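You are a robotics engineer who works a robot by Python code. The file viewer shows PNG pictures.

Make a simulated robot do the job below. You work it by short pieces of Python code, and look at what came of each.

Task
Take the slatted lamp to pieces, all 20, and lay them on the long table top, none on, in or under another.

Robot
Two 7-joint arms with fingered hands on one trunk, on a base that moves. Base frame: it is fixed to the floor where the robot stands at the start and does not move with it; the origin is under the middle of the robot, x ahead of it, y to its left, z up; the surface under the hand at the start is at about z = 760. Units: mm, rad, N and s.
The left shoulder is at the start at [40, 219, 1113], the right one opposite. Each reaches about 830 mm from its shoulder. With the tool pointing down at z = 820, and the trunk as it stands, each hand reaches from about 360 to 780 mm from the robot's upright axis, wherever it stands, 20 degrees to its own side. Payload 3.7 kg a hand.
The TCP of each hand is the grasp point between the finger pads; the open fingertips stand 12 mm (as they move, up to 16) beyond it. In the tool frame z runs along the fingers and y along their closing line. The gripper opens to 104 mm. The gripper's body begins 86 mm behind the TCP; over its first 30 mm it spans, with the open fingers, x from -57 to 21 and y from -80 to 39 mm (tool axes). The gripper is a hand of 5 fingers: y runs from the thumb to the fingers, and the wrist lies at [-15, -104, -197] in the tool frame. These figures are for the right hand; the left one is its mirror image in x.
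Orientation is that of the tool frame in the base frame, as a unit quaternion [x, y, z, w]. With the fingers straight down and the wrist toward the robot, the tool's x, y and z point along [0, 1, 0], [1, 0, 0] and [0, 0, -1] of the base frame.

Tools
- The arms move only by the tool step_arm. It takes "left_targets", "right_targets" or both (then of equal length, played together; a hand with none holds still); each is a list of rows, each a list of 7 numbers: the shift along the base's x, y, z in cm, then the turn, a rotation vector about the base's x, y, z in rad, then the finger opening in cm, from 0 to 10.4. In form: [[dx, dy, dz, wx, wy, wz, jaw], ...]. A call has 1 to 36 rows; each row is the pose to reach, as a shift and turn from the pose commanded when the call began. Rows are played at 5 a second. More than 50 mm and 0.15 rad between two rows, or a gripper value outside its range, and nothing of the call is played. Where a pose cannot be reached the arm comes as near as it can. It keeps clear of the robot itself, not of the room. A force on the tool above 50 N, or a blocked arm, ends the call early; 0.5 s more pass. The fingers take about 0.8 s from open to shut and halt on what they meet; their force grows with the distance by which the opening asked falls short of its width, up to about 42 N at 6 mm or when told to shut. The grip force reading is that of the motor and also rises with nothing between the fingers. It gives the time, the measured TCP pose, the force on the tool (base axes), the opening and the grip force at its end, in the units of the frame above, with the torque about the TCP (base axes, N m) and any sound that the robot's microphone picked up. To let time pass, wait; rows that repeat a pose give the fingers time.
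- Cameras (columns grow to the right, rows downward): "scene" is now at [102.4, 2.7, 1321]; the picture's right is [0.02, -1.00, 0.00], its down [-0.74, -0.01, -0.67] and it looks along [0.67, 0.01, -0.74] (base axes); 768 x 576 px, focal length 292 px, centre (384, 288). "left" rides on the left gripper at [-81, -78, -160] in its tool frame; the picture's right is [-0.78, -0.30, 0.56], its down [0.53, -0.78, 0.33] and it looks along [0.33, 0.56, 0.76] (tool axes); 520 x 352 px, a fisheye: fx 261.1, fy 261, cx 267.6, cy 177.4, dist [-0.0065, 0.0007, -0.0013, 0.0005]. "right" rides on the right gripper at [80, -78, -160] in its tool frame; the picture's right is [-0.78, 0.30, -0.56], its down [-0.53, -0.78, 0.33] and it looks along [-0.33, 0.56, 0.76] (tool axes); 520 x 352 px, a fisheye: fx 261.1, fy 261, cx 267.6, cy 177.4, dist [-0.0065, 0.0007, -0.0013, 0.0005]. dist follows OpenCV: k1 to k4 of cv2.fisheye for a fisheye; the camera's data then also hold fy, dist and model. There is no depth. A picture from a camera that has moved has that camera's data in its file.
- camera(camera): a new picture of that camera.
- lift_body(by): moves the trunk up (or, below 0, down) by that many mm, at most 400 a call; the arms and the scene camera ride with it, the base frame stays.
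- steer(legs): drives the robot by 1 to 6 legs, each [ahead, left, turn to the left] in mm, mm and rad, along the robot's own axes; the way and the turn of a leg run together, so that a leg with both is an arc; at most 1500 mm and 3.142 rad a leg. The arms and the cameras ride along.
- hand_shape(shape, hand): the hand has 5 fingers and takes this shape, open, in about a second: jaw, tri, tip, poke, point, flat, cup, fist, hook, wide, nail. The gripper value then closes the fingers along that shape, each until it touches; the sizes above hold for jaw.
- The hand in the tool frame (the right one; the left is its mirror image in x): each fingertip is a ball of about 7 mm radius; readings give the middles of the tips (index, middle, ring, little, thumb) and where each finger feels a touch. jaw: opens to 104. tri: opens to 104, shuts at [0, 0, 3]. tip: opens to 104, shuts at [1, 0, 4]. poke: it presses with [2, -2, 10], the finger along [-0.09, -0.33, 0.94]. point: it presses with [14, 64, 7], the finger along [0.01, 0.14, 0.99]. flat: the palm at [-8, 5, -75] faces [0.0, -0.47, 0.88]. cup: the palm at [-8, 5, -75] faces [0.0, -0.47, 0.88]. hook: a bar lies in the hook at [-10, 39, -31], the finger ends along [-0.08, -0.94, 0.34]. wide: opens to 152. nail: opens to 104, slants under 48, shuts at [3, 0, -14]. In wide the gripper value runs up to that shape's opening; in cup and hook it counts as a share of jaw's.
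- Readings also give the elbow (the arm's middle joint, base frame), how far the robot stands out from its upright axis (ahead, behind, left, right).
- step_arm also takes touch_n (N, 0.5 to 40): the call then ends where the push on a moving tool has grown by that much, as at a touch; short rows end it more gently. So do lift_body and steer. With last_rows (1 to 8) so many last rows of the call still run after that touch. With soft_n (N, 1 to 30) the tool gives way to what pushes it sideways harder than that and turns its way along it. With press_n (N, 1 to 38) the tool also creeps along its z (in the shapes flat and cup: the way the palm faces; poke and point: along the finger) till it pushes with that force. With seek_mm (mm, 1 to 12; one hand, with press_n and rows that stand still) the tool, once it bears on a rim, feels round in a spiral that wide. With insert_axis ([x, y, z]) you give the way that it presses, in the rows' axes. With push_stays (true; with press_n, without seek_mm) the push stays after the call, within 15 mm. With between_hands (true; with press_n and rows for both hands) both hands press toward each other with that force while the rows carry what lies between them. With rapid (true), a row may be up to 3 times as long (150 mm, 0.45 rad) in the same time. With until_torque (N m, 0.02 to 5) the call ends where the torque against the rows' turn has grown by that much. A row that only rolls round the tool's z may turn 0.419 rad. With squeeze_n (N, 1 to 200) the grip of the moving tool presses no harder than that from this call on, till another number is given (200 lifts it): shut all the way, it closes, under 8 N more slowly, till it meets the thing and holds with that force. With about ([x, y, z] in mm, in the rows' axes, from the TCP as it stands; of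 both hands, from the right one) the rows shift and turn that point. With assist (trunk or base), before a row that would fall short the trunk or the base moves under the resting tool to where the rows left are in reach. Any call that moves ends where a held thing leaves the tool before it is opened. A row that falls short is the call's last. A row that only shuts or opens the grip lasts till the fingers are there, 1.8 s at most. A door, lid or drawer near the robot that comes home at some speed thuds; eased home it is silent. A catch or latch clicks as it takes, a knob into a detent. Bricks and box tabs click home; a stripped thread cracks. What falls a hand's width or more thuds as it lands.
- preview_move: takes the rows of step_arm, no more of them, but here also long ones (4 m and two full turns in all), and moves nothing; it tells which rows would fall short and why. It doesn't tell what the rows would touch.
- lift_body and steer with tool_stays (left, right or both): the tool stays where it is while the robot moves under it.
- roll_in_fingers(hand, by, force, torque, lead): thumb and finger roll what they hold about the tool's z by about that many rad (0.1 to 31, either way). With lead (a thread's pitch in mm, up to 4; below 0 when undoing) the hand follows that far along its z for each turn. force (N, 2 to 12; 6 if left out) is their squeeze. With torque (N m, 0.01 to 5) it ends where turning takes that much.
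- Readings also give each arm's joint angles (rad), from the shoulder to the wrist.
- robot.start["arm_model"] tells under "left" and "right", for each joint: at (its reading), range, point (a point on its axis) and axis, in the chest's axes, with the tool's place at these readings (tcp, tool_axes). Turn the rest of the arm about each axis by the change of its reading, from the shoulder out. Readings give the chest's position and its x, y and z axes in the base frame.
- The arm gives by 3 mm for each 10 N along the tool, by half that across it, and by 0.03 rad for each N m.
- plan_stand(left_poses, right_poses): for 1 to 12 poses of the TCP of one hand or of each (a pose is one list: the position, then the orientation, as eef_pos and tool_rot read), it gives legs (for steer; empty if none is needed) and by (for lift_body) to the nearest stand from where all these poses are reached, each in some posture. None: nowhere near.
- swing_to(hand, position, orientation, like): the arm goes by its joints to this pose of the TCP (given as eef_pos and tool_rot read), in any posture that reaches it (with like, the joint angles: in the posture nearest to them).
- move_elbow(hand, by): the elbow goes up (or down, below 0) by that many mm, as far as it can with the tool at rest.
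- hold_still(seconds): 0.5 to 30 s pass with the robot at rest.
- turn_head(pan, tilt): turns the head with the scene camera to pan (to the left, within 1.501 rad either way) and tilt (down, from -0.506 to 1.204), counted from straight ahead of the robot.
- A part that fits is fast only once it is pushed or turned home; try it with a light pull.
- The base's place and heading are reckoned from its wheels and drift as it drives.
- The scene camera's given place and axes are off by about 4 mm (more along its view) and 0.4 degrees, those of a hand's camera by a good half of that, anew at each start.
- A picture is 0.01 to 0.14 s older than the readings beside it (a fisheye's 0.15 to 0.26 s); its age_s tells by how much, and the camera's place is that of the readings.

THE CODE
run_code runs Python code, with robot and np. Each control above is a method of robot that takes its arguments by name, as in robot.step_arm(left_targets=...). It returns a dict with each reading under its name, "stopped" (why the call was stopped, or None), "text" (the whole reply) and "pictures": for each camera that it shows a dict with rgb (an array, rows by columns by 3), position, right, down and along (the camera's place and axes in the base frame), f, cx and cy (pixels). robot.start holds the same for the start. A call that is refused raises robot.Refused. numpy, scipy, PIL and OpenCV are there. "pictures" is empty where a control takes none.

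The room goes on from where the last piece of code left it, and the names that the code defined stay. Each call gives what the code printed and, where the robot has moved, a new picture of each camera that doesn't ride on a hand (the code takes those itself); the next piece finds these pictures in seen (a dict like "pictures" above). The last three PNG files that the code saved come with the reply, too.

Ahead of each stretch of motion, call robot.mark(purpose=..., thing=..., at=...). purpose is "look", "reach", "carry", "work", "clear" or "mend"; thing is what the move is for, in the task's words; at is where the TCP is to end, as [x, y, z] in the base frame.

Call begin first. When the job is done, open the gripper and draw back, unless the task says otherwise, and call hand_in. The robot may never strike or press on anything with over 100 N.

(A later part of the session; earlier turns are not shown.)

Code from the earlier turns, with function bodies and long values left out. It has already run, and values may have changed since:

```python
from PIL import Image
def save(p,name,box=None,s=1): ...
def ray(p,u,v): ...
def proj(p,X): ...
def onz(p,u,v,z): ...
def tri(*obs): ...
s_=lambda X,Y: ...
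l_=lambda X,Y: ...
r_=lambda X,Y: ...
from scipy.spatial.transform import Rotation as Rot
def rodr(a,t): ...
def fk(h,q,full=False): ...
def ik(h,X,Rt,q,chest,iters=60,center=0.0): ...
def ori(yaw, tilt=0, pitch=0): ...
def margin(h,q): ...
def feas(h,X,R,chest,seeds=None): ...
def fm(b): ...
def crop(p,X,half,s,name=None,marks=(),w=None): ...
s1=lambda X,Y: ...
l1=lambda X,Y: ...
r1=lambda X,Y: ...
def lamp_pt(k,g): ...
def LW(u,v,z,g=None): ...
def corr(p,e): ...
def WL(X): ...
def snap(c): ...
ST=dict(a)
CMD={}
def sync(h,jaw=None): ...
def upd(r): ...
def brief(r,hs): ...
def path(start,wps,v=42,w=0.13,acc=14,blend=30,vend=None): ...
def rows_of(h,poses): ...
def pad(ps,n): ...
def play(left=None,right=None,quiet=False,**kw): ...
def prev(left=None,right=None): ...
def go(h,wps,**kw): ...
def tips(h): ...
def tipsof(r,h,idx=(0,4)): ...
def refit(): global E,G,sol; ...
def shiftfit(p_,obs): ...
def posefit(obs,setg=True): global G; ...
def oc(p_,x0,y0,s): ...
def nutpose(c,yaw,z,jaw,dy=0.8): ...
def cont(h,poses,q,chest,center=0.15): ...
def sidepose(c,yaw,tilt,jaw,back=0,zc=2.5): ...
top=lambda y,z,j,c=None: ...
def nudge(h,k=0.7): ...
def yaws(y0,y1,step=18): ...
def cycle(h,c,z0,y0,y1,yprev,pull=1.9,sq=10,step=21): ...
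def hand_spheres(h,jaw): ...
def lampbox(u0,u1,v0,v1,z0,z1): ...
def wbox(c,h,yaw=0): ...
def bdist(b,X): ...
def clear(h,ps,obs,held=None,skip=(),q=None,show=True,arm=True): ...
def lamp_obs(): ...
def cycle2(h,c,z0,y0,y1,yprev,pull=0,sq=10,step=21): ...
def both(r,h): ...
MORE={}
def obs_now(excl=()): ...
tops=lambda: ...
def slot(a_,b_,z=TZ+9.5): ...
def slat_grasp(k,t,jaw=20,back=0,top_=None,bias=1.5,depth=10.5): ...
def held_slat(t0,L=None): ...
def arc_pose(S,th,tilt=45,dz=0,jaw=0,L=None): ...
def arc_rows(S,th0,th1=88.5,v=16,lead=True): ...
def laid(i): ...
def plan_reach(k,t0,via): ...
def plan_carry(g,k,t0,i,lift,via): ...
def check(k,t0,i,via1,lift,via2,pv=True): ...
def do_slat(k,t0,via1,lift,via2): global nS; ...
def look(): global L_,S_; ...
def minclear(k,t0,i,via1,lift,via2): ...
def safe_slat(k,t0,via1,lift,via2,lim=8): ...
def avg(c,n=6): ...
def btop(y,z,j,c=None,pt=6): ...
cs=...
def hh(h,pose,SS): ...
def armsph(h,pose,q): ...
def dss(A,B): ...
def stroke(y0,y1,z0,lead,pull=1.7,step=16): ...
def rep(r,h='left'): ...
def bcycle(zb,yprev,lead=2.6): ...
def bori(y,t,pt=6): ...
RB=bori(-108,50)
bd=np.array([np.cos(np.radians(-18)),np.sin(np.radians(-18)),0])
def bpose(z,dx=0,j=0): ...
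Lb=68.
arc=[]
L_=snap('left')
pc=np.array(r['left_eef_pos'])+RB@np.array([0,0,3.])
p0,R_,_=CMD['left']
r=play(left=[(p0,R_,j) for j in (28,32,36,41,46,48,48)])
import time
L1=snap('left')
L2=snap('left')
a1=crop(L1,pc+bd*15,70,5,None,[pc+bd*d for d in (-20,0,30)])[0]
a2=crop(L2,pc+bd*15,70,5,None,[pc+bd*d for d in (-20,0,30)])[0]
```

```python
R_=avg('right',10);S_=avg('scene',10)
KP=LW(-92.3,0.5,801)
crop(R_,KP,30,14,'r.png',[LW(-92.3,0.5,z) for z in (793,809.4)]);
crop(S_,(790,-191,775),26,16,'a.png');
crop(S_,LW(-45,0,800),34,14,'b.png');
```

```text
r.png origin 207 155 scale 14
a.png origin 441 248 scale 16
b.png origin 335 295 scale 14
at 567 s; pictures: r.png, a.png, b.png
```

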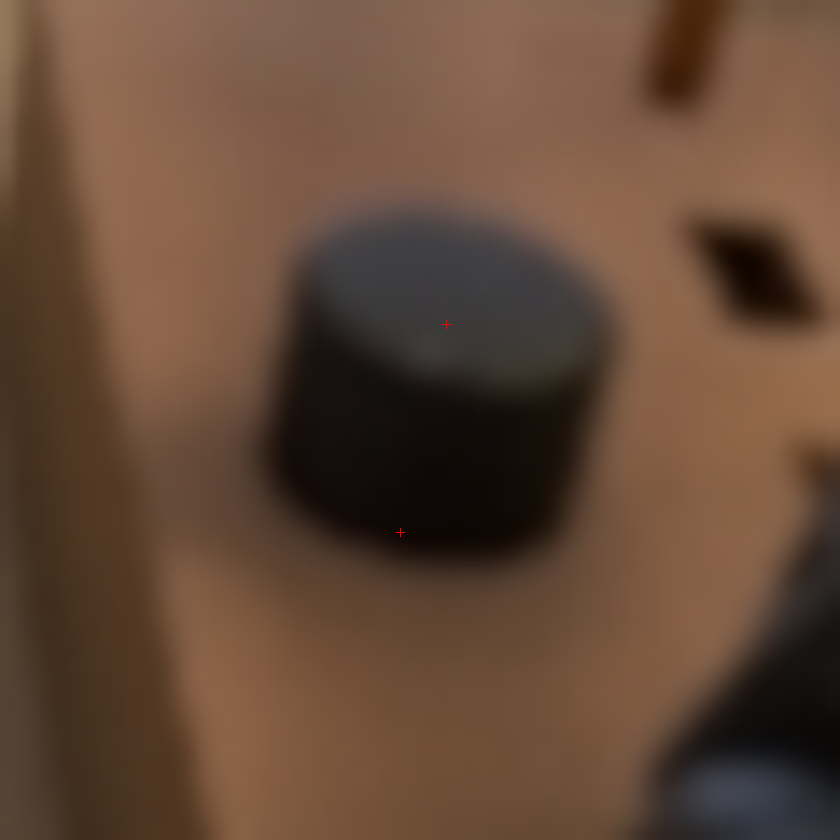

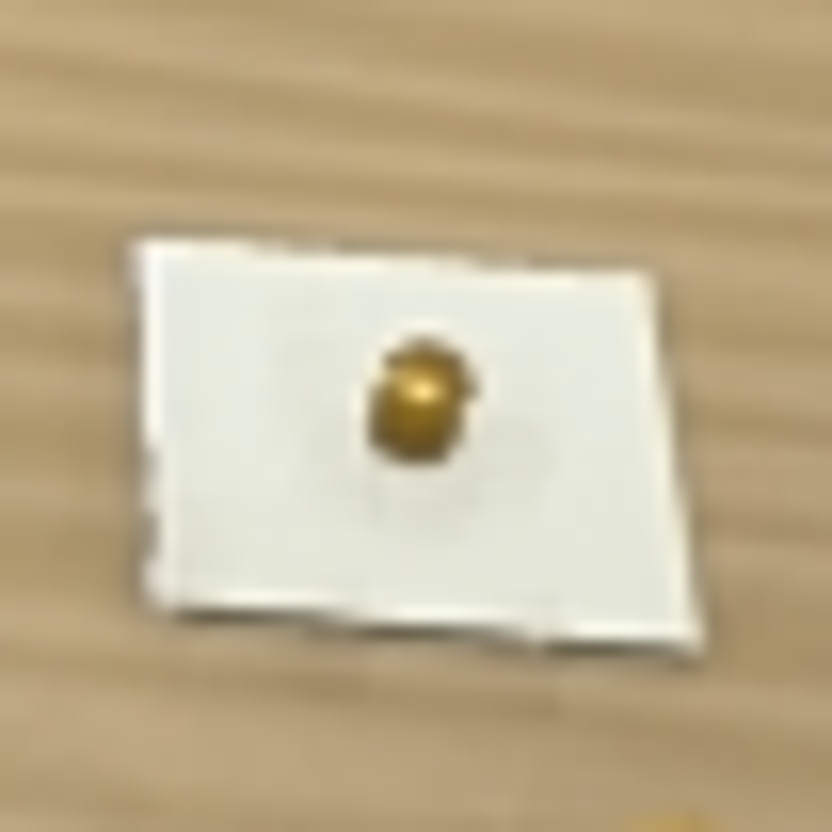

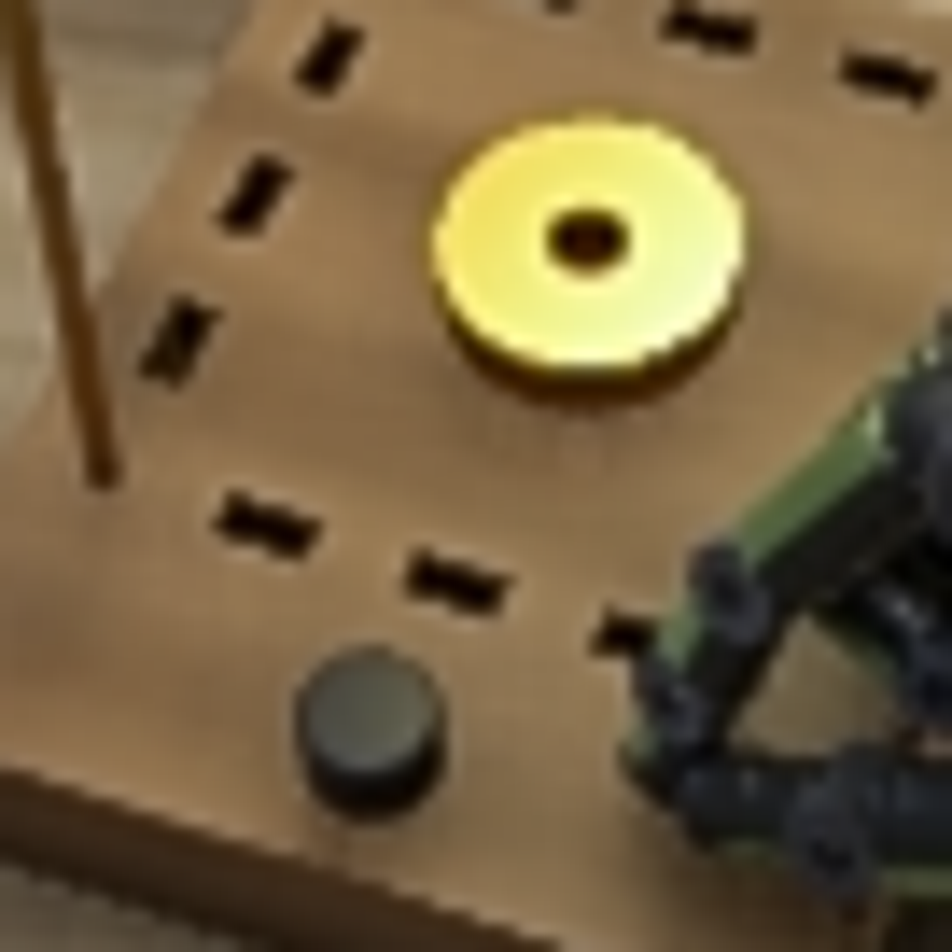

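```python
kt=tri([(R_,207+455/14,155+297/14),(S_,335+371/14,295+712/14)]) if 0 else None
for z in (808,810,812):print(z,onz(R_,207+455/14,155+297/14,z).round(1),onz(S_,335+371/14,295+712/14,z).round(1))
print(LW(-92.3,0.5,809.4))
chest=np.array(ST['chest position'])
A,_=armsph('right',CMD['right'],np.array(ST['right_joint angles']))
KP=LW(-92.3,0.5,803);MORE['bulb']=dict(c=np.array([858,105,777.]),h=np.array([48,17,16.]),R=Rot.from_euler('z',-18,degrees=True).as_matrix())
ob=obs_now(('knob',));res=[];qL=np.array(ST['left_joint angles'])
for yaw in range(-110,31,10):
    for tilt in (-30,-20,-10,0,10,20,30,40):
        pose=sidepose(KP,yaw,tilt,38)
        o,_=clear('left',[pose],ob,skip=(),show=False,arm=False);m=min(((v_[0],k) for k,v_ in o.items() if k!='base'))
        B,q=armsph('left',pose,qL);d=dss(A,B)
        res.append((round(min(m[0],d),1),yaw,tilt,m,round(d,1),o['base'][0],round(margin('left',q),2)))
for x in sorted(res,key=lambda t:-t[0])[:20]:print(x)
```

```text
808 [548.5  84.8 808. ] [544.   79.2 808. ]
810 [546.4  81.9 810. ] [542.8  79.  810. ]
812 [544.2  79.  812. ] [541.6  78.8 812. ]
[544.65095728  79.72779789 809.4       ]
(18.4, 30, 0, (18.4, 'rodA'), np.float64(23.2), 2.0, np.float64(0.16))
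(18.1, 20, 10, (18.1, 'rodA'), np.float64(18.4), 2.0, np.float64(0.08))
(17.1, 20, 0, (17.1, 'rodA'), np.float64(29.0), 2.0, np.float64(0.15))
(16.4, 20, -10, (16.4, 'rodA'), np.float64(28.9), 2.0, np.float64(0.25))
(15.8, 10, 10, (15.8, 'rodA'), np.float64(21.7), 2.0, np.float64(0.09))
(np.float64(15.5), -30, 10, (17.8, 'rodA'), np.float64(15.5), 2.0, np.float64(0.38))
(15.2, 30, -10, (15.2, 'rodA'), np.float64(24.6), 2.0, np.float64(0.21))
(np.float64(14.6), 30, 10, (20.9, 'rodA'), np.float64(14.6), 2.0, np.float64(0.09))
(13.1, 30, -20, (13.1, 'rodA'), np.float64(24.5), 2.0, np.float64(0.26))
(13.0, 10, 0, (13.0, 'rodA'), np.float64(33.2), 2.0, np.float64(0.16))
(12.4, -20, 10, (12.4, 'rodA'), np.float64(20.1), 2.0, np.float64(0.32))
(12.4, 30, -30, (12.4, 'rodA'), np.float64(24.4), 2.1, np.float64(0.28))
(12.3, 20, -20, (12.3, 'rodA'), np.float64(28.8), 2.0, np.float64(0.31))
(np.float64(12.2), -40, 10, (18.3, 'rodA'), np.float64(12.2), 2.0, np.float64(0.38))
(11.8, 10, -20, (11.8, 'rodA'), np.float64(33.1), 2.0, np.float64(0.31))
(11.5, 20, -30, (11.5, 'rodA'), np.float64(28.7), 2.1, np.float64(0.28))
(11.0, 0, 10, (11.0, 'rodA'), np.float64(21.7), 2.0, np.float64(0.13))
(10.9, 10, -10, (10.9, 'rodA'), np.float64(33.2), 2.0, np.float64(0.29))
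(9.7, -10, 10, (9.7, 'rodA'), np.float64(21.7), 2.0, np.float64(0.2))
(8.8, 0, 0, (8.8, 'rodA'), np.float64(37.3), 2.0, np.float64(0.23))
at 567 s; pictures: none, as the robot has not moved
```

```python
KP=np.array([543.6,79.4,804.0])
gk=sidepose(KP,18,0,38,zc=3)
p0,R0,_=CMD['left']
rk=go('left',[(p0+[0,0,45],None,48,18),((780,120,940),ori(-70,18),44),((640,105,1005),ori(-15,0),40),((535,76,985),ori(16,0),38),(gk[0]+[-3,-1,50],gk[1],38),(gk[0]+[0,0,0],gk[1],38,14)],w=0.14)
ob=obs_now(('knob',))
clear('left',rk[3:],ob)
q=qL;m=[]
for ps in rk:B,q=armsph('left',ps,q);m.append(round(dss(A,B)))
print(m)
prev(left=rk);
```

```text
clear 25 [((3.5, 24, 0), 'base'), ((17.3, 24, 12), 'rodA'), ((29.5, 24, 2), 'sock'), ((35.5, 24, 0), 'table'), ((36.6, 0, 0), 'bulb'), ((69.4, 1, 2), 'tube')] jm 0.14 ikerr 0.0
[180, 182, 184, 186, 189, 189, 191, 201, 214, 216, 214, 199, 185, 173, 163, 156, 144, 128, 115, 108, 89, 65, 52, 43, 38, 35, 30, 30]
preview 28 rows: every row is in reach
left fingertips at the last pose, as now bent (base frame): [[571.0, 89.0, 802.0], [535.0, 87.0, 853.0], [527.0, 101.0, 861.0], [522.0, 112.0, 867.0], [511.0, 69.0, 803.0]]
at 567 s; pictures: scene
```

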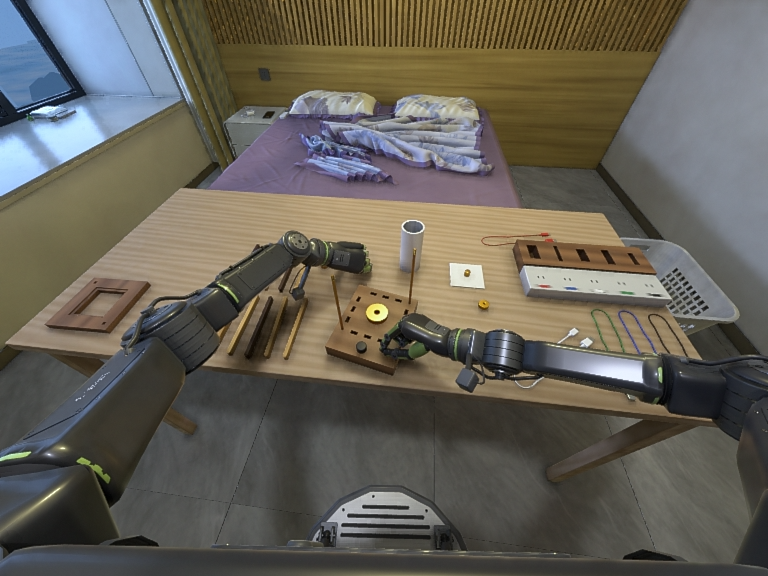

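```python
rk=go('left',[(p0+[0,0,45],None,48,18),((780,120,940),ori(-70,18),44),((640,105,1005),ori(-15,0),40),((535,76,985),ori(16,0),38),(gk[0]+[-3,-1,50],gk[1],38),(gk[0]+[0,0,5],gk[1],38,14)],w=0.14)
robot.mark(purpose='reach',thing='knob',at=list(gk[0]))
r=play(left=rk+[rk[-1]])
L_=avg('left');R_=avg('right');S_=snap('scene')
Rm=Rot.from_quat(r['left_tool_rot']).as_matrix();tp=[np.array(r['left_eef_pos'])+Rm@np.array(r['left_fingertips'][i]) for i in (0,4)]
crop(L_,KP,60,7,'l.png',[(543.6,79.4,z) for z in (793,811)]+tp);
crop(R_,KP,50,8,'r.png',[(543.6,79.4,z) for z in (793,811)]+tp);
```

```text
t 572.7 stopped None
  left pos [541.2, 78.7, 811.4] err [-2.4 -0.7 -0.6] aerr [ 0.2  0.  -0.2] F [-0.2, 0.1, 0.3] T [0.01, 0.0, -0.01] gap 38.8 gf 0.0
   tips [-0.2, 26.4, 3.3] [0.0, -27.1, 3.5] q [1.548, 0.353, -1.95, 2.086, 0.801, -1.6, 2.171] elbow [471.9, 336.2, 1107.7]
  > right_still pressing with: 10
  > left joints allow a turn about the tool's z of: [1.396, -1.047]
l.png origin 218 166 scale 7
r.png origin 187 132 scale 8
at 573 s; pictures: scene, l.png, r.png
```

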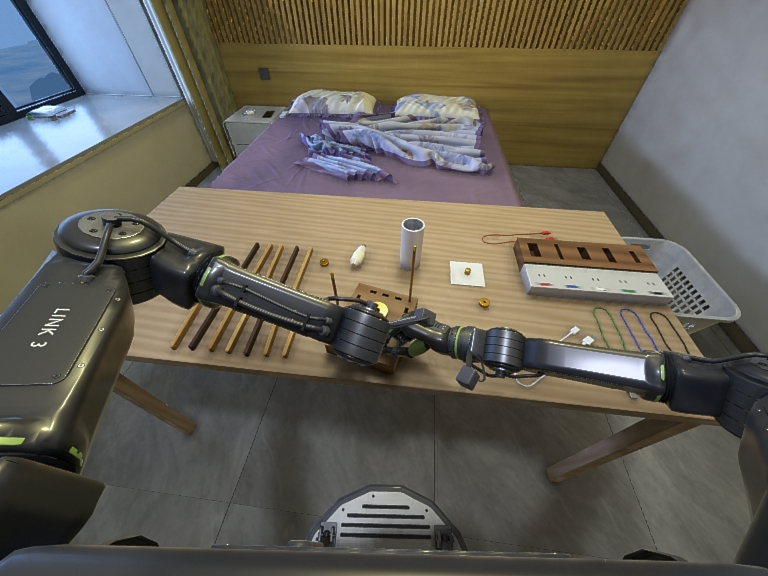

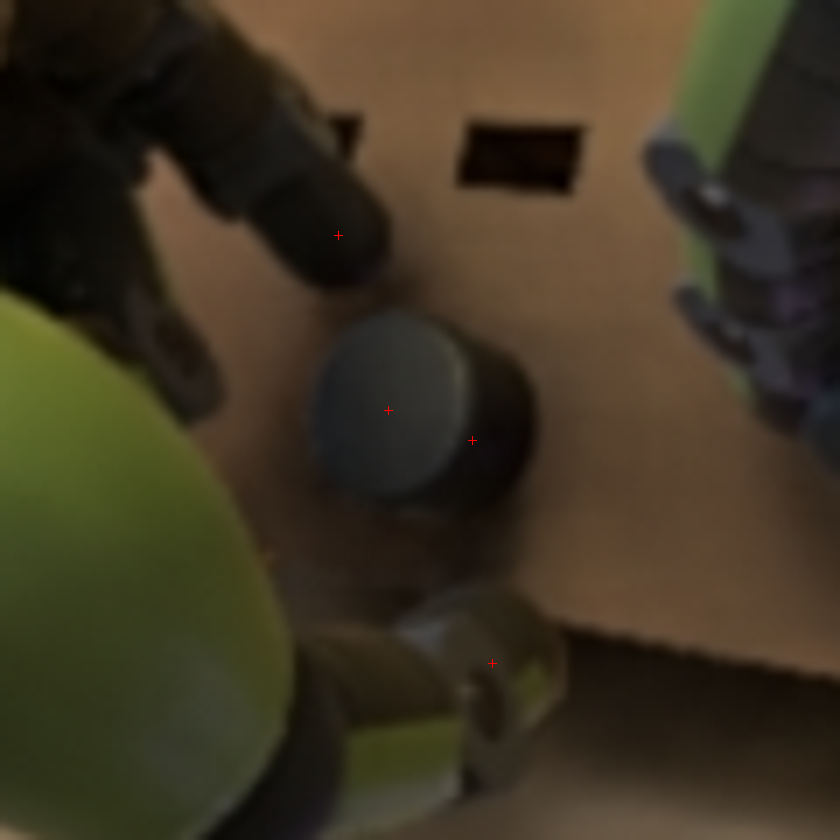

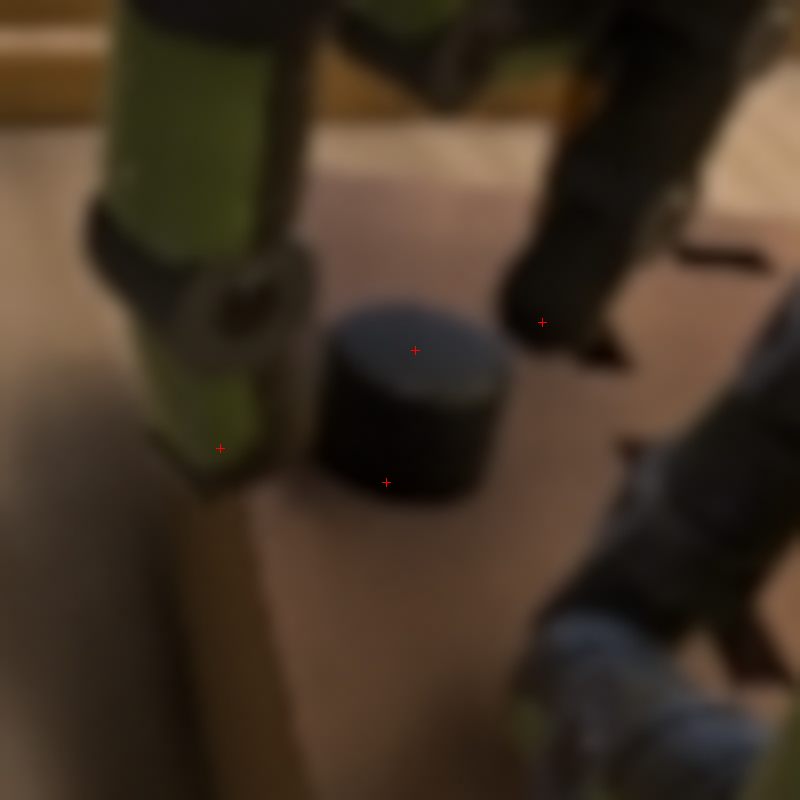

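```python
P=gk[0]+[1.2,0.2,0.6];RK=gk[1]
robot.mark(purpose='work',thing='knob',at=list(P+[0,0,20]))
r=play(left=[(P+[0,0,1.5],RK,34),(P,RK,32),(P,RK,0)],squeeze_n=24)
if both(r,'left') and not r['stopped']:
    nudge('left',0.5) if np.linalg.norm(r['left_contact_force'])>3 else None
    P=CMD['left'][0].copy()
    for dz in (1.7,3.2):
        r=play(left=[(P+[0,0,dz],RK,0)]*3,quiet=True);rep(r)
        if r['stopped'] or not both(r,'left') or r['left_mean force'][2]<-7.5:break
R_=avg('right');crop(R_,KP,50,8,'r.png',[(543.6,79.4,z) for z in (793,811)]+cs);
```

```text
t 574.4 stopped None
  left pos [542.2, 78.1, 807.8] err [-2.6 -1.5  0.2] aerr [ 0.2 -0.1 -0.2] F [1.9, 0.4, -0.2] T [0.04, -0.04, 0.0] gap 19.9 gf 23.8
   tips [-0.3, 14.9, 3.2] [0.9, -14.4, 1.5] q [1.539, 0.353, -1.957, 2.079, 0.789, -1.593, 2.169] elbow [475.2, 333.9, 1106.2]
  > left_touch: [[-0.4, 11.3, 3.6], -, -, -, [-1.5, -9.9, 1.0]]
  > right_still pressing with: 10
  > left joints allow a turn about the tool's z of: [1.396, -1.047]
575.1 [542.1, 78.0, 807.9] F [2.3, -0.8, -2.7] [1.89, -0.9, -2.45] T -0.01 gap 19.7 [[-0.3, 11.7, 2.8], None, None, None, [-0.5, -9.6, 0.7]] | right [-1.1, -1.6, 9.6] 10 []
575.9 [542.0, 78.0, 808.2] F [0.8, -1.5, -5.7] [1.51, -0.83, -6.02] T -0.01 gap 19.7 [[-0.1, 12.7, 1.8], None, None, None, [-1.3, -10.2, 1.0]] | right [-1.1, -2.8, 9.0] 10 []
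r.png origin 187 132 scale 8
at 576 s; pictures: scene, r.png
```

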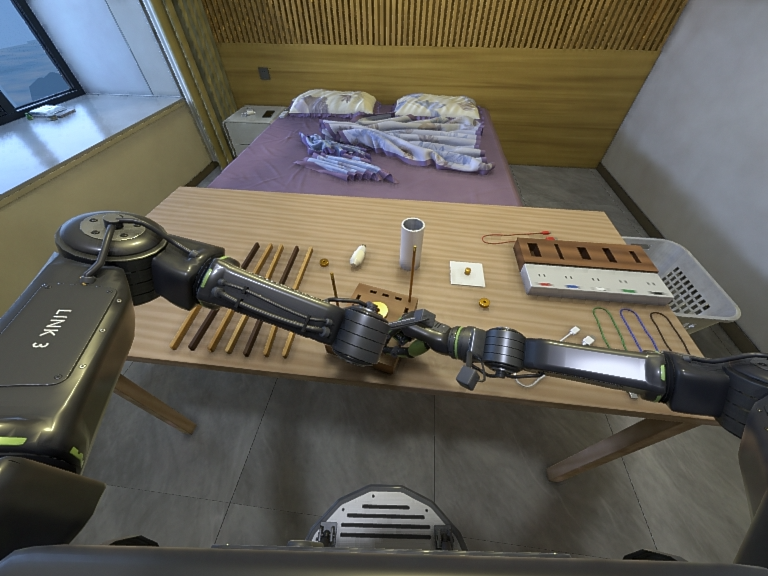

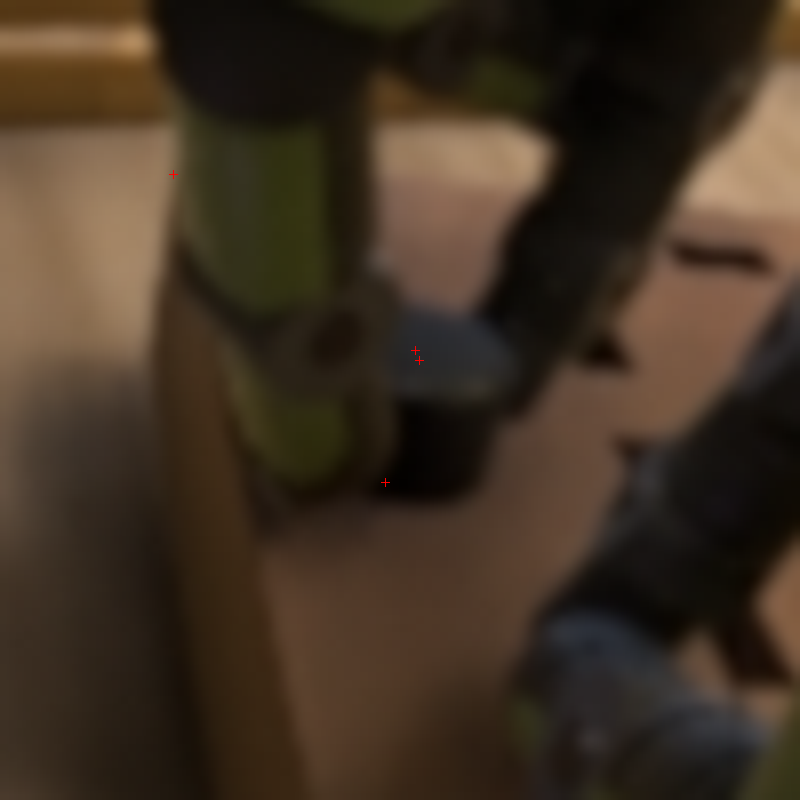

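```python
ims=[crop(R_,KP,50,5,None,cs)[0]]
for dz in (4.8,6.4,8.0):
    r=play(left=[(P+[0,0,dz],RK,0)]*3,quiet=True);rep(r)
    ims.append(crop(avg('right',4),KP,50,5,None,cs)[0])
    if r['stopped'] or not both(r,'left') or r['left_mean force'][2]>-3 or r['left_eef_pos'][2]>810.8:break
while len(ims)<4:ims.append(ims[-1]*0)
Image.fromarray(np.vstack([np.hstack(ims[:2]),np.hstack(ims[2:])])).save('r.png');print(r['text'][-300:])
```

```text
None origin 187 132 scale 5
577.2 [543.3, 78.8, 810.6] F [-0.1, 0.5, 0.6] [0.08, 0.21, 0.32] T 0.01 gap 19.1 [[-0.5, 11.6, 1.7], None, None, None, [-1.1, -9.6, 1.4]] | right [-0.7, -2.1, 9.6] 10 ['heard: pop']
None origin 187 132 scale 5
-1.047]
trunk travel left (down, up): [-358.0, 113.0]
robot x, y, heading: [127.2, 24.4, -0.005]
stands out: [471.0, 370.0, 378.0, 507.0]
chest position: [129.9, 22.7, 1120.3]
chest axes: [[1.0, -0.0018, -0.0009], [0.0018, 1.0, 0.001], [0.0009, -0.001, 1.0]]
head pan, tilt: [0.016, 0.838]
heard: pop
at 577 s; pictures: scene, r.png
```

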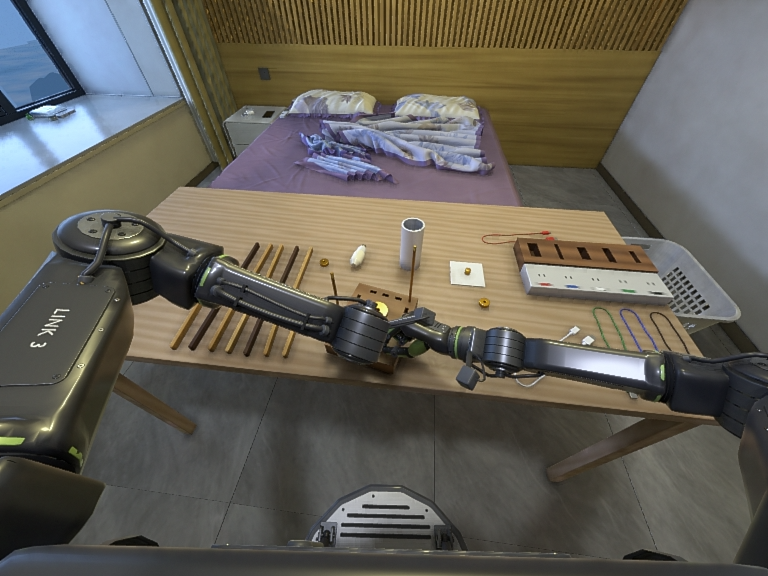

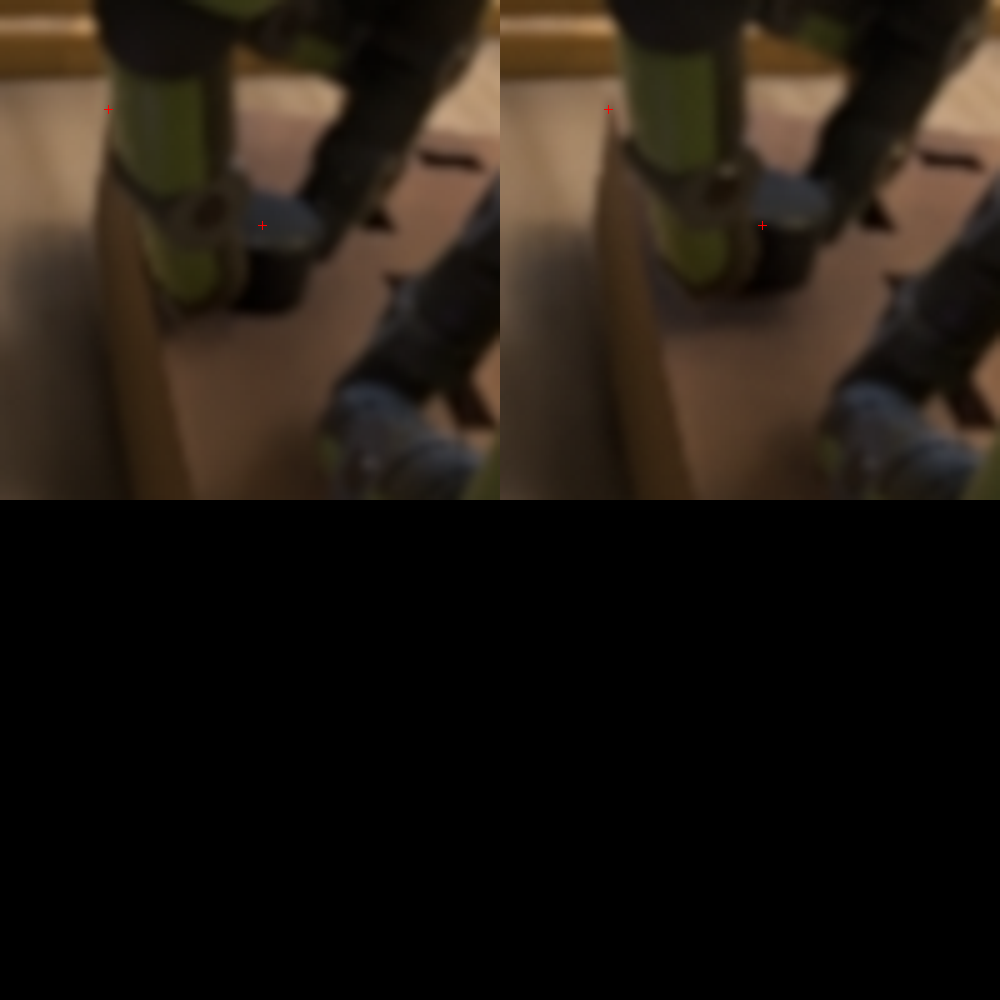

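```python
print([onz(S_,*p,768).round(0) for p in [(286,357),(307,297)]],[onz(S_,*p,761).round(0) for p in [(300,374),(400,385)]])
KD=np.array([600,190,761+11.0]);RD2=ori(10)
p0,R0,_=CMD['left']
heldK=np.array([[0,0,3,13.]])
kc=go('left',[(p0+[0,0,22],None,0,9),((524,100,846),ori(16),0,30),((520,165,842),ori(12),0,30),(KD+[-8,2,40],RD2,0,30),(KD+[0,0,7],RD2,0,12)])
ob=obs_now(('knob',))
clear('left',kc[2:],ob,held=heldK)
clear('left',[(KD,RD2,38)],ob)
pr,Rr,_=CMD['right']
rb=go('right',[(pr+[0,-3,25],None,2,14),((520,-130,900),ori(30,20,-20),30),((500,-260,980),ori(10,8,-8),70)])
clear('right',rb[2:],obs_now(('knob',)))
ql=np.array(ST['left_joint angles']);qr=np.array(ST['right_joint angles']);m=[]
rb2=[tuple(CMD['right'])]*2+rb
for a_,b_ in zip(pad(kc,max(len(kc),len(rb2))),pad(rb2,max(len(kc),len(rb2)))):
    B,ql=armsph('left',a_,ql);A,qr=armsph('right',b_,qr);m.append(round(dss(A,B)))
print(m,len(kc),len(rb2))
prev(left=kc+[(KD,RD2,0)],right=rb2);
```

```text
[array([533., 243., 768.]), array([703., 231., 768.])] [array([498., 207., 761.]), array([478.,  -2., 761.])]
clear 11 [((2.0, 10, 'held'), 'table'), ((18.1, 0, 14), 'rodA'), ((22.4, 10, 6), 'base'), ((32.7, 10, 'held'), 's5'), ((53.6, 0, 1), 'sock'), ((54.5, 10, 10), 's6')] jm 0.2 ikerr 0.0
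clear 1 [((0.5, 0, 0), 'table'), ((14.7, 0, 6), 'base'), ((27.1, 0, 9), 's5'), ((33.3, 0, 14), 'rodA'), ((49.5, 0, 10), 's6'), ((84.5, 0, 10), 's7')] jm 0.52 ikerr 0.0
clear 10 [((32.2, 0, 4), 'base'), ((59.0, 0, 0), 'sock'), ((64.1, 0, 4), 'table'), ((71.5, 0, 13), 'rodB'), ((115.4, 0, 1), 'rodA'), ((180.1, 2, 10), 'nutB')] jm 0.07 ikerr 0.0
[31, 33, 37, 55, 90, 113, 136, 161, 188, 218, 248, 279, 302, 314] 13 14
preview 14 rows: every row is in reach
left fingertips at the last pose, as now bent (base frame): [[613.0, 193.0, 768.0], [595.0, 198.0, 830.0], [588.0, 215.0, 836.0], [586.0, 225.0, 841.0], [585.0, 187.0, 769.0]]
right fingertips at the last pose, as now bent (base frame): [[509.0, -256.0, 968.0], [493.0, -278.0, 1027.0], [494.0, -295.0, 1030.0], [493.0, -308.0, 1033.0], [500.0, -257.0, 972.0]]
at 577 s; pictures: scene
```

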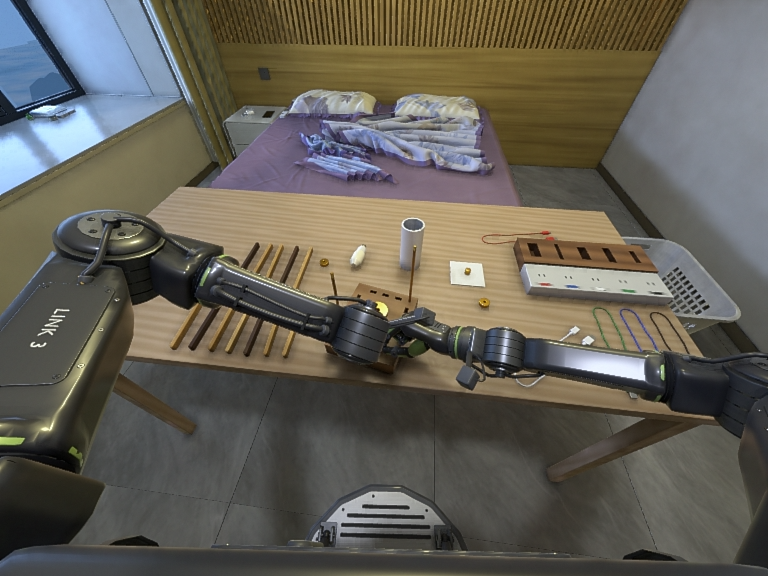

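```python
robot.mark(purpose='carry',thing='knob',at=list(KD))
r=play(left=kc,squeeze_n=12)
if not r['stopped'] and both(r,'left'):
    p0,R_,_=CMD['left']
    r=upd(robot.step_arm(left_targets=rows_of('left',go('left',[(p0+[0,0,-12],None,0)],v=2.5)),touch_n=2));sync('left',0);brief(r,['left'])
L_=avg('left');R_=avg('right')
crop(L_,CMD['left'][0],80,5,'l.png');crop(R_,KP,70,6,'r.png');
```

```text
t 580.6 stopped None
  left pos [598.6, 190.0, 777.3] err [-1.4  0.  -1.7] aerr [ 0.2 -0.3  0.1] F [0.1, -0.1, -0.8] T [0.02, -0.02, 0.01] gap 21.2 gf 12.1
   tips [-1.2, 15.1, 2.8] [-1.2, -14.7, 2.1] q [1.557, 0.721, -2.066, 2.026, 0.614, -1.208, 1.831] elbow [417.3, 440.2, 1106.1]
  > left_touch: [[0.2, 10.8, 2.6], -, -, -, [-0.2, -10.1, 1.4]]
  > right_still pressing with: 10
  > left joints allow a turn about the tool's z of: [1.047, -1.745]
t 582.1 stopped stopped in row 5 (left hand): the force on the tool changed by as much as was asked; the commanded pose now lies on the row's line, as far along as the tool got
  left pos [598.1, 190.2, 772.7] err [0. 0. 0.] aerr [0. 0. 0.] F [-0.8, 1.0, 0.4] T [0.0, 0.0, 0.01] gap 21.3 gf 11.9
   tips [-1.2, 15.1, 2.8] [-1.7, -15.7, 1.6] q [1.532, 0.71, -2.075, 2.009, 0.586, -1.197, 1.847] elbow [422.8, 436.7, 1103.0]
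  > left_touch: [[-0.5, 11.2, 3.0], -, -, -, [-1.4, -11.2, 1.1]]
  > right_still pressing with: 10
  > left joints allow a turn about the tool's z of: [1.047, -1.745]
  > stopped in row 5 (left hand): the force on the tool changed by as much as was asked; the commanded pose now lies on the row's line, as far along as the tool got
l.png origin 193 147 scale 5
r.png origin 167 112 scale 6
at 582 s; pictures: scene, l.png, r.png
```

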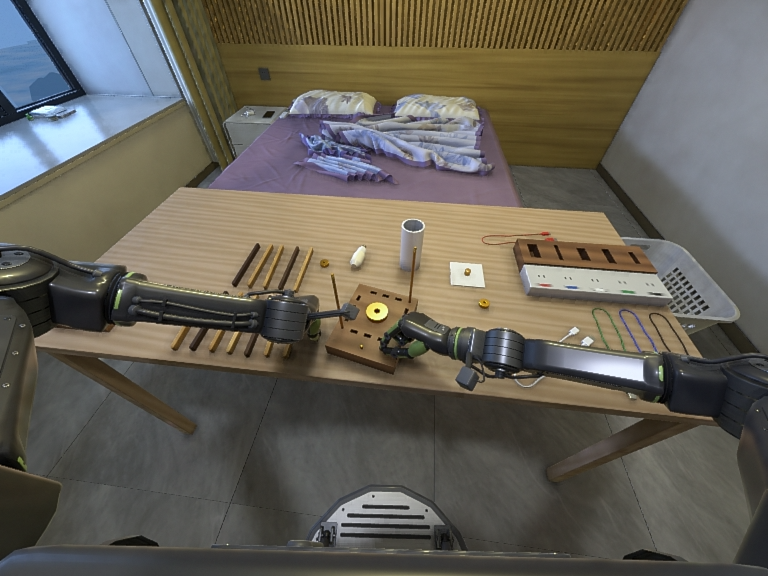

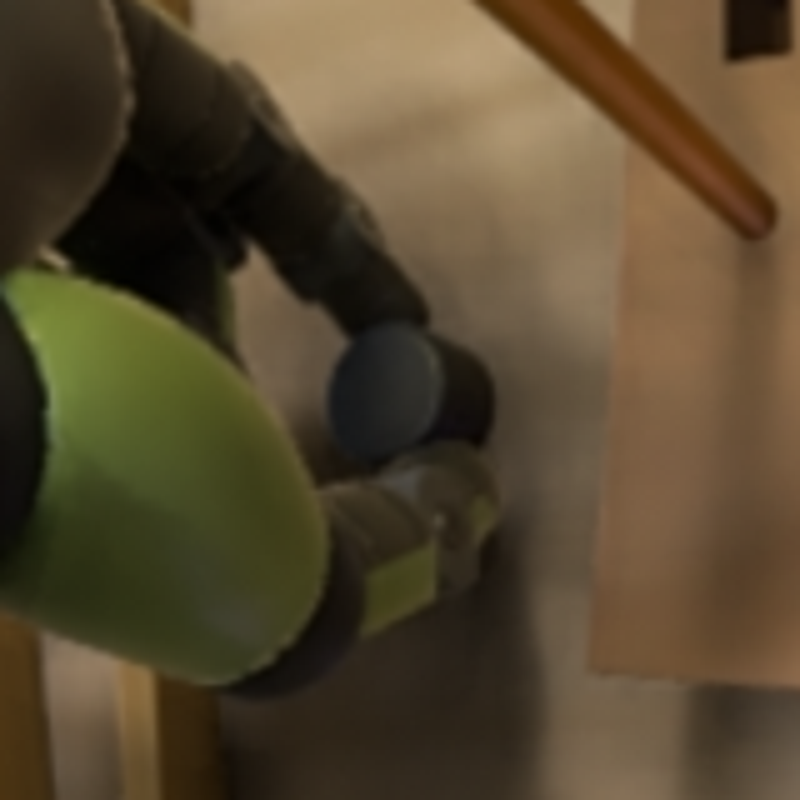

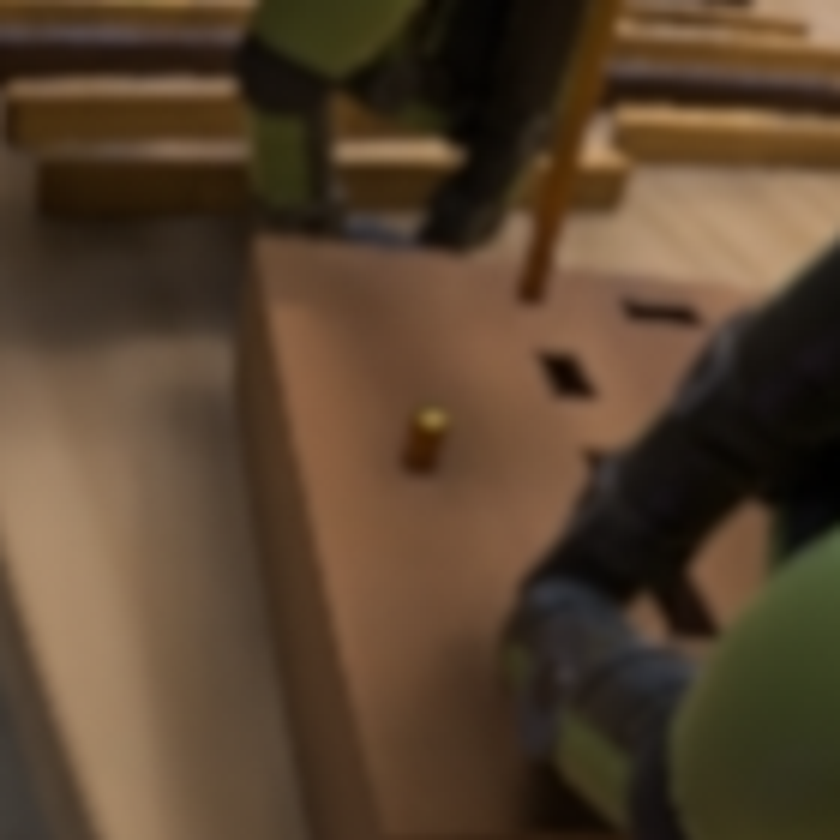

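```python
p0,R_,_=CMD['left']
MORE['knob']=dict(c=np.array([598,190,768.]),h=np.array([11,11,8.]),R=np.eye(3))
robot.mark(purpose='clear',thing='knob',at=[500,380,1000])
play(left=[(p0,R_,40)],quiet=True)
lb=go('left',[(p0+[0,6,55],None,42,20),((545,300,930),ori(0),70),((500,380,1000),ori(-10),84)])
pr,Rr,_=CMD['right']
rb=go('right',[(pr+[0,-3,25],None,2,14),((525,-130,900),ori(30,20,-20),40),((530,-270,1000),ori(15,12,-12),84)])
o1,_=clear('left',lb[2:],obs_now());o2,_=clear('right',rb[2:],obs_now());pv=prev(left=lb,right=rb)
if min(v[0] for v in list(o1.values())+list(o2.values()))>8 and 'every row is in reach' in pv['text']:
    r=play(left=lb,right=rb)
S_=avg('scene');crop(S_,(680,330,770),85,4,'a.png',w=175);crop(S_,(700,-40,790),85,5,'b.png',w=110)
```

```text
clear 9 [((40.5, 0, 0), 'knob'), ((42.0, 0, 4), 'base'), ((42.8, 0, 14), 'rodA'), ((46.9, 0, 0), 's5'), ((53.0, 0, 4), 'table'), ((77.2, 0, 0), 's6')] jm 0.19 ikerr 0.0
clear 10 [((33.1, 0, 4), 'base'), ((59.3, 0, 0), 'sock'), ((64.8, 0, 4), 'table'), ((71.5, 0, 13), 'rodB'), ((116.7, 0, 1), 'rodA'), ((178.0, 2, 10), 'nutB')] jm 0.19 ikerr 0.0
preview 12 rows: every row is in reach
left fingertips at the last pose, as now bent (base frame): [[528.0, 375.0, 995.0], [498.0, 389.0, 1047.0], [498.0, 406.0, 1055.0], [499.0, 418.0, 1062.0], [473.0, 385.0, 996.0]]
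right fingertips at the last pose, as now bent (base frame): [[538.0, -265.0, 989.0], [522.0, -293.0, 1044.0], [524.0, -310.0, 1047.0], [525.0, -323.0, 1049.0], [530.0, -267.0, 992.0]]
t 586.8 stopped None
  left pos [499.1, 379.6, 999.8] err [-0.9 -0.4 -0.2] aerr [-0.1  0.2 -0.1] F [0.7, -0.7, -0.2] T [0.02, 0.01, -0.02] gap 84.9 gf 0.0
   tips [0.1, 49.3, 3.8] [-0.2, -49.8, 2.9] q [2.124, 1.674, -1.805, 2.262, 1.464, -1.265, 0.447] elbow [161.1, 560.4, 1115.9]
  right pos [529.9, -270.7, 988.5] err [ -0.1  -0.7 -11.5] aerr [-0.1 -0.1 -0. ] F [0.1, 0.1, 0.4] T [-0.03, 0.0, 0.02] gap 85.9 gf 0.1
   tips [-0.3, 49.5, 4.1] [1.0, -48.8, 2.9] q [1.599, 1.663, -1.484, 2.276, -1.644, 0.792, -2.684] elbow [159.0, -511.6, 1127.5]
  > left joints allow a turn about the tool's z of: [3.491, -2.443]
  > right joints allow a turn about the tool's z of: [5.934, -0.175]
a.png origin 91 218 scale 4
b.png origin 304 209 scale 5
at 587 s; pictures: scene, a.png, b.png
```

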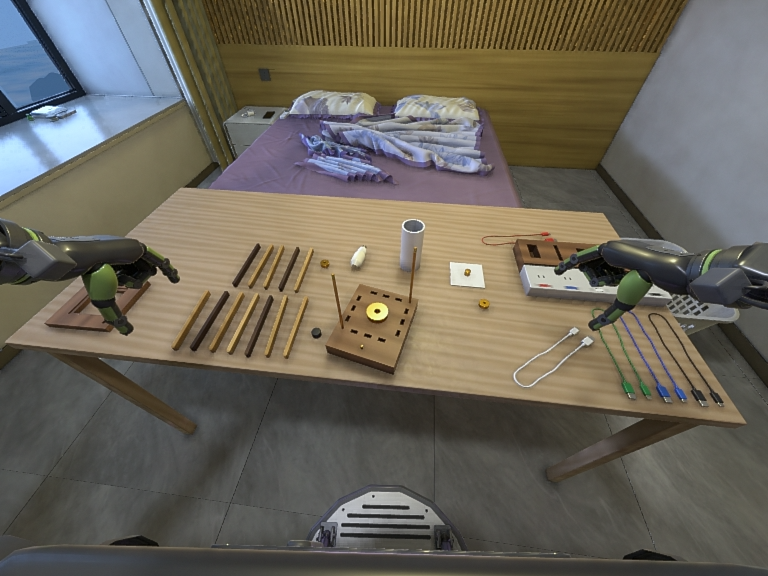

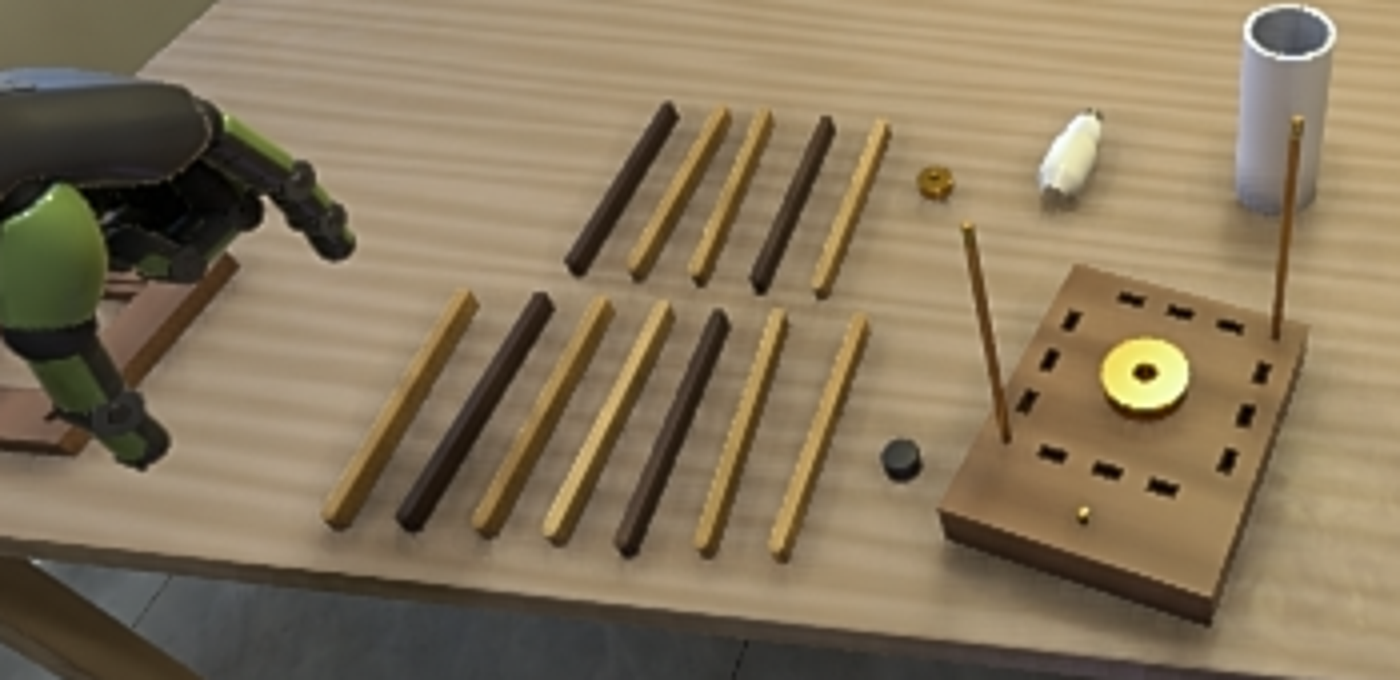

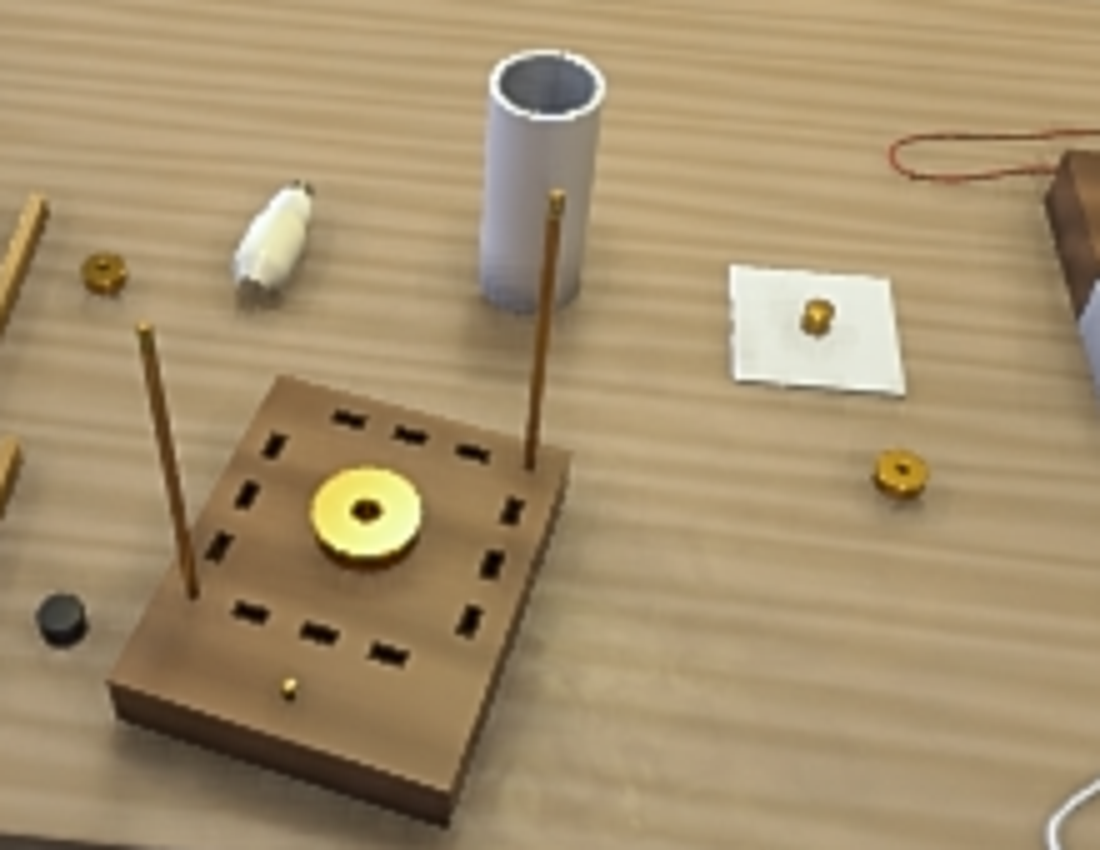

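```python
L_=avg('left');R_=avg('right');save(L_,'l.png',None,2);save(R_,'r.png',None,2)
p0_=robot.start['pictures']['scene']
a=np.array(Image.fromarray(p0_['rgb']));b=S_['rgb']
Image.fromarray(np.vstack([a[150:480],b[150:480]])).resize((1152,990),Image.BICUBIC).save('a.png')
```

```text
at 587 s; pictures: l.png, r.png, a.png
```

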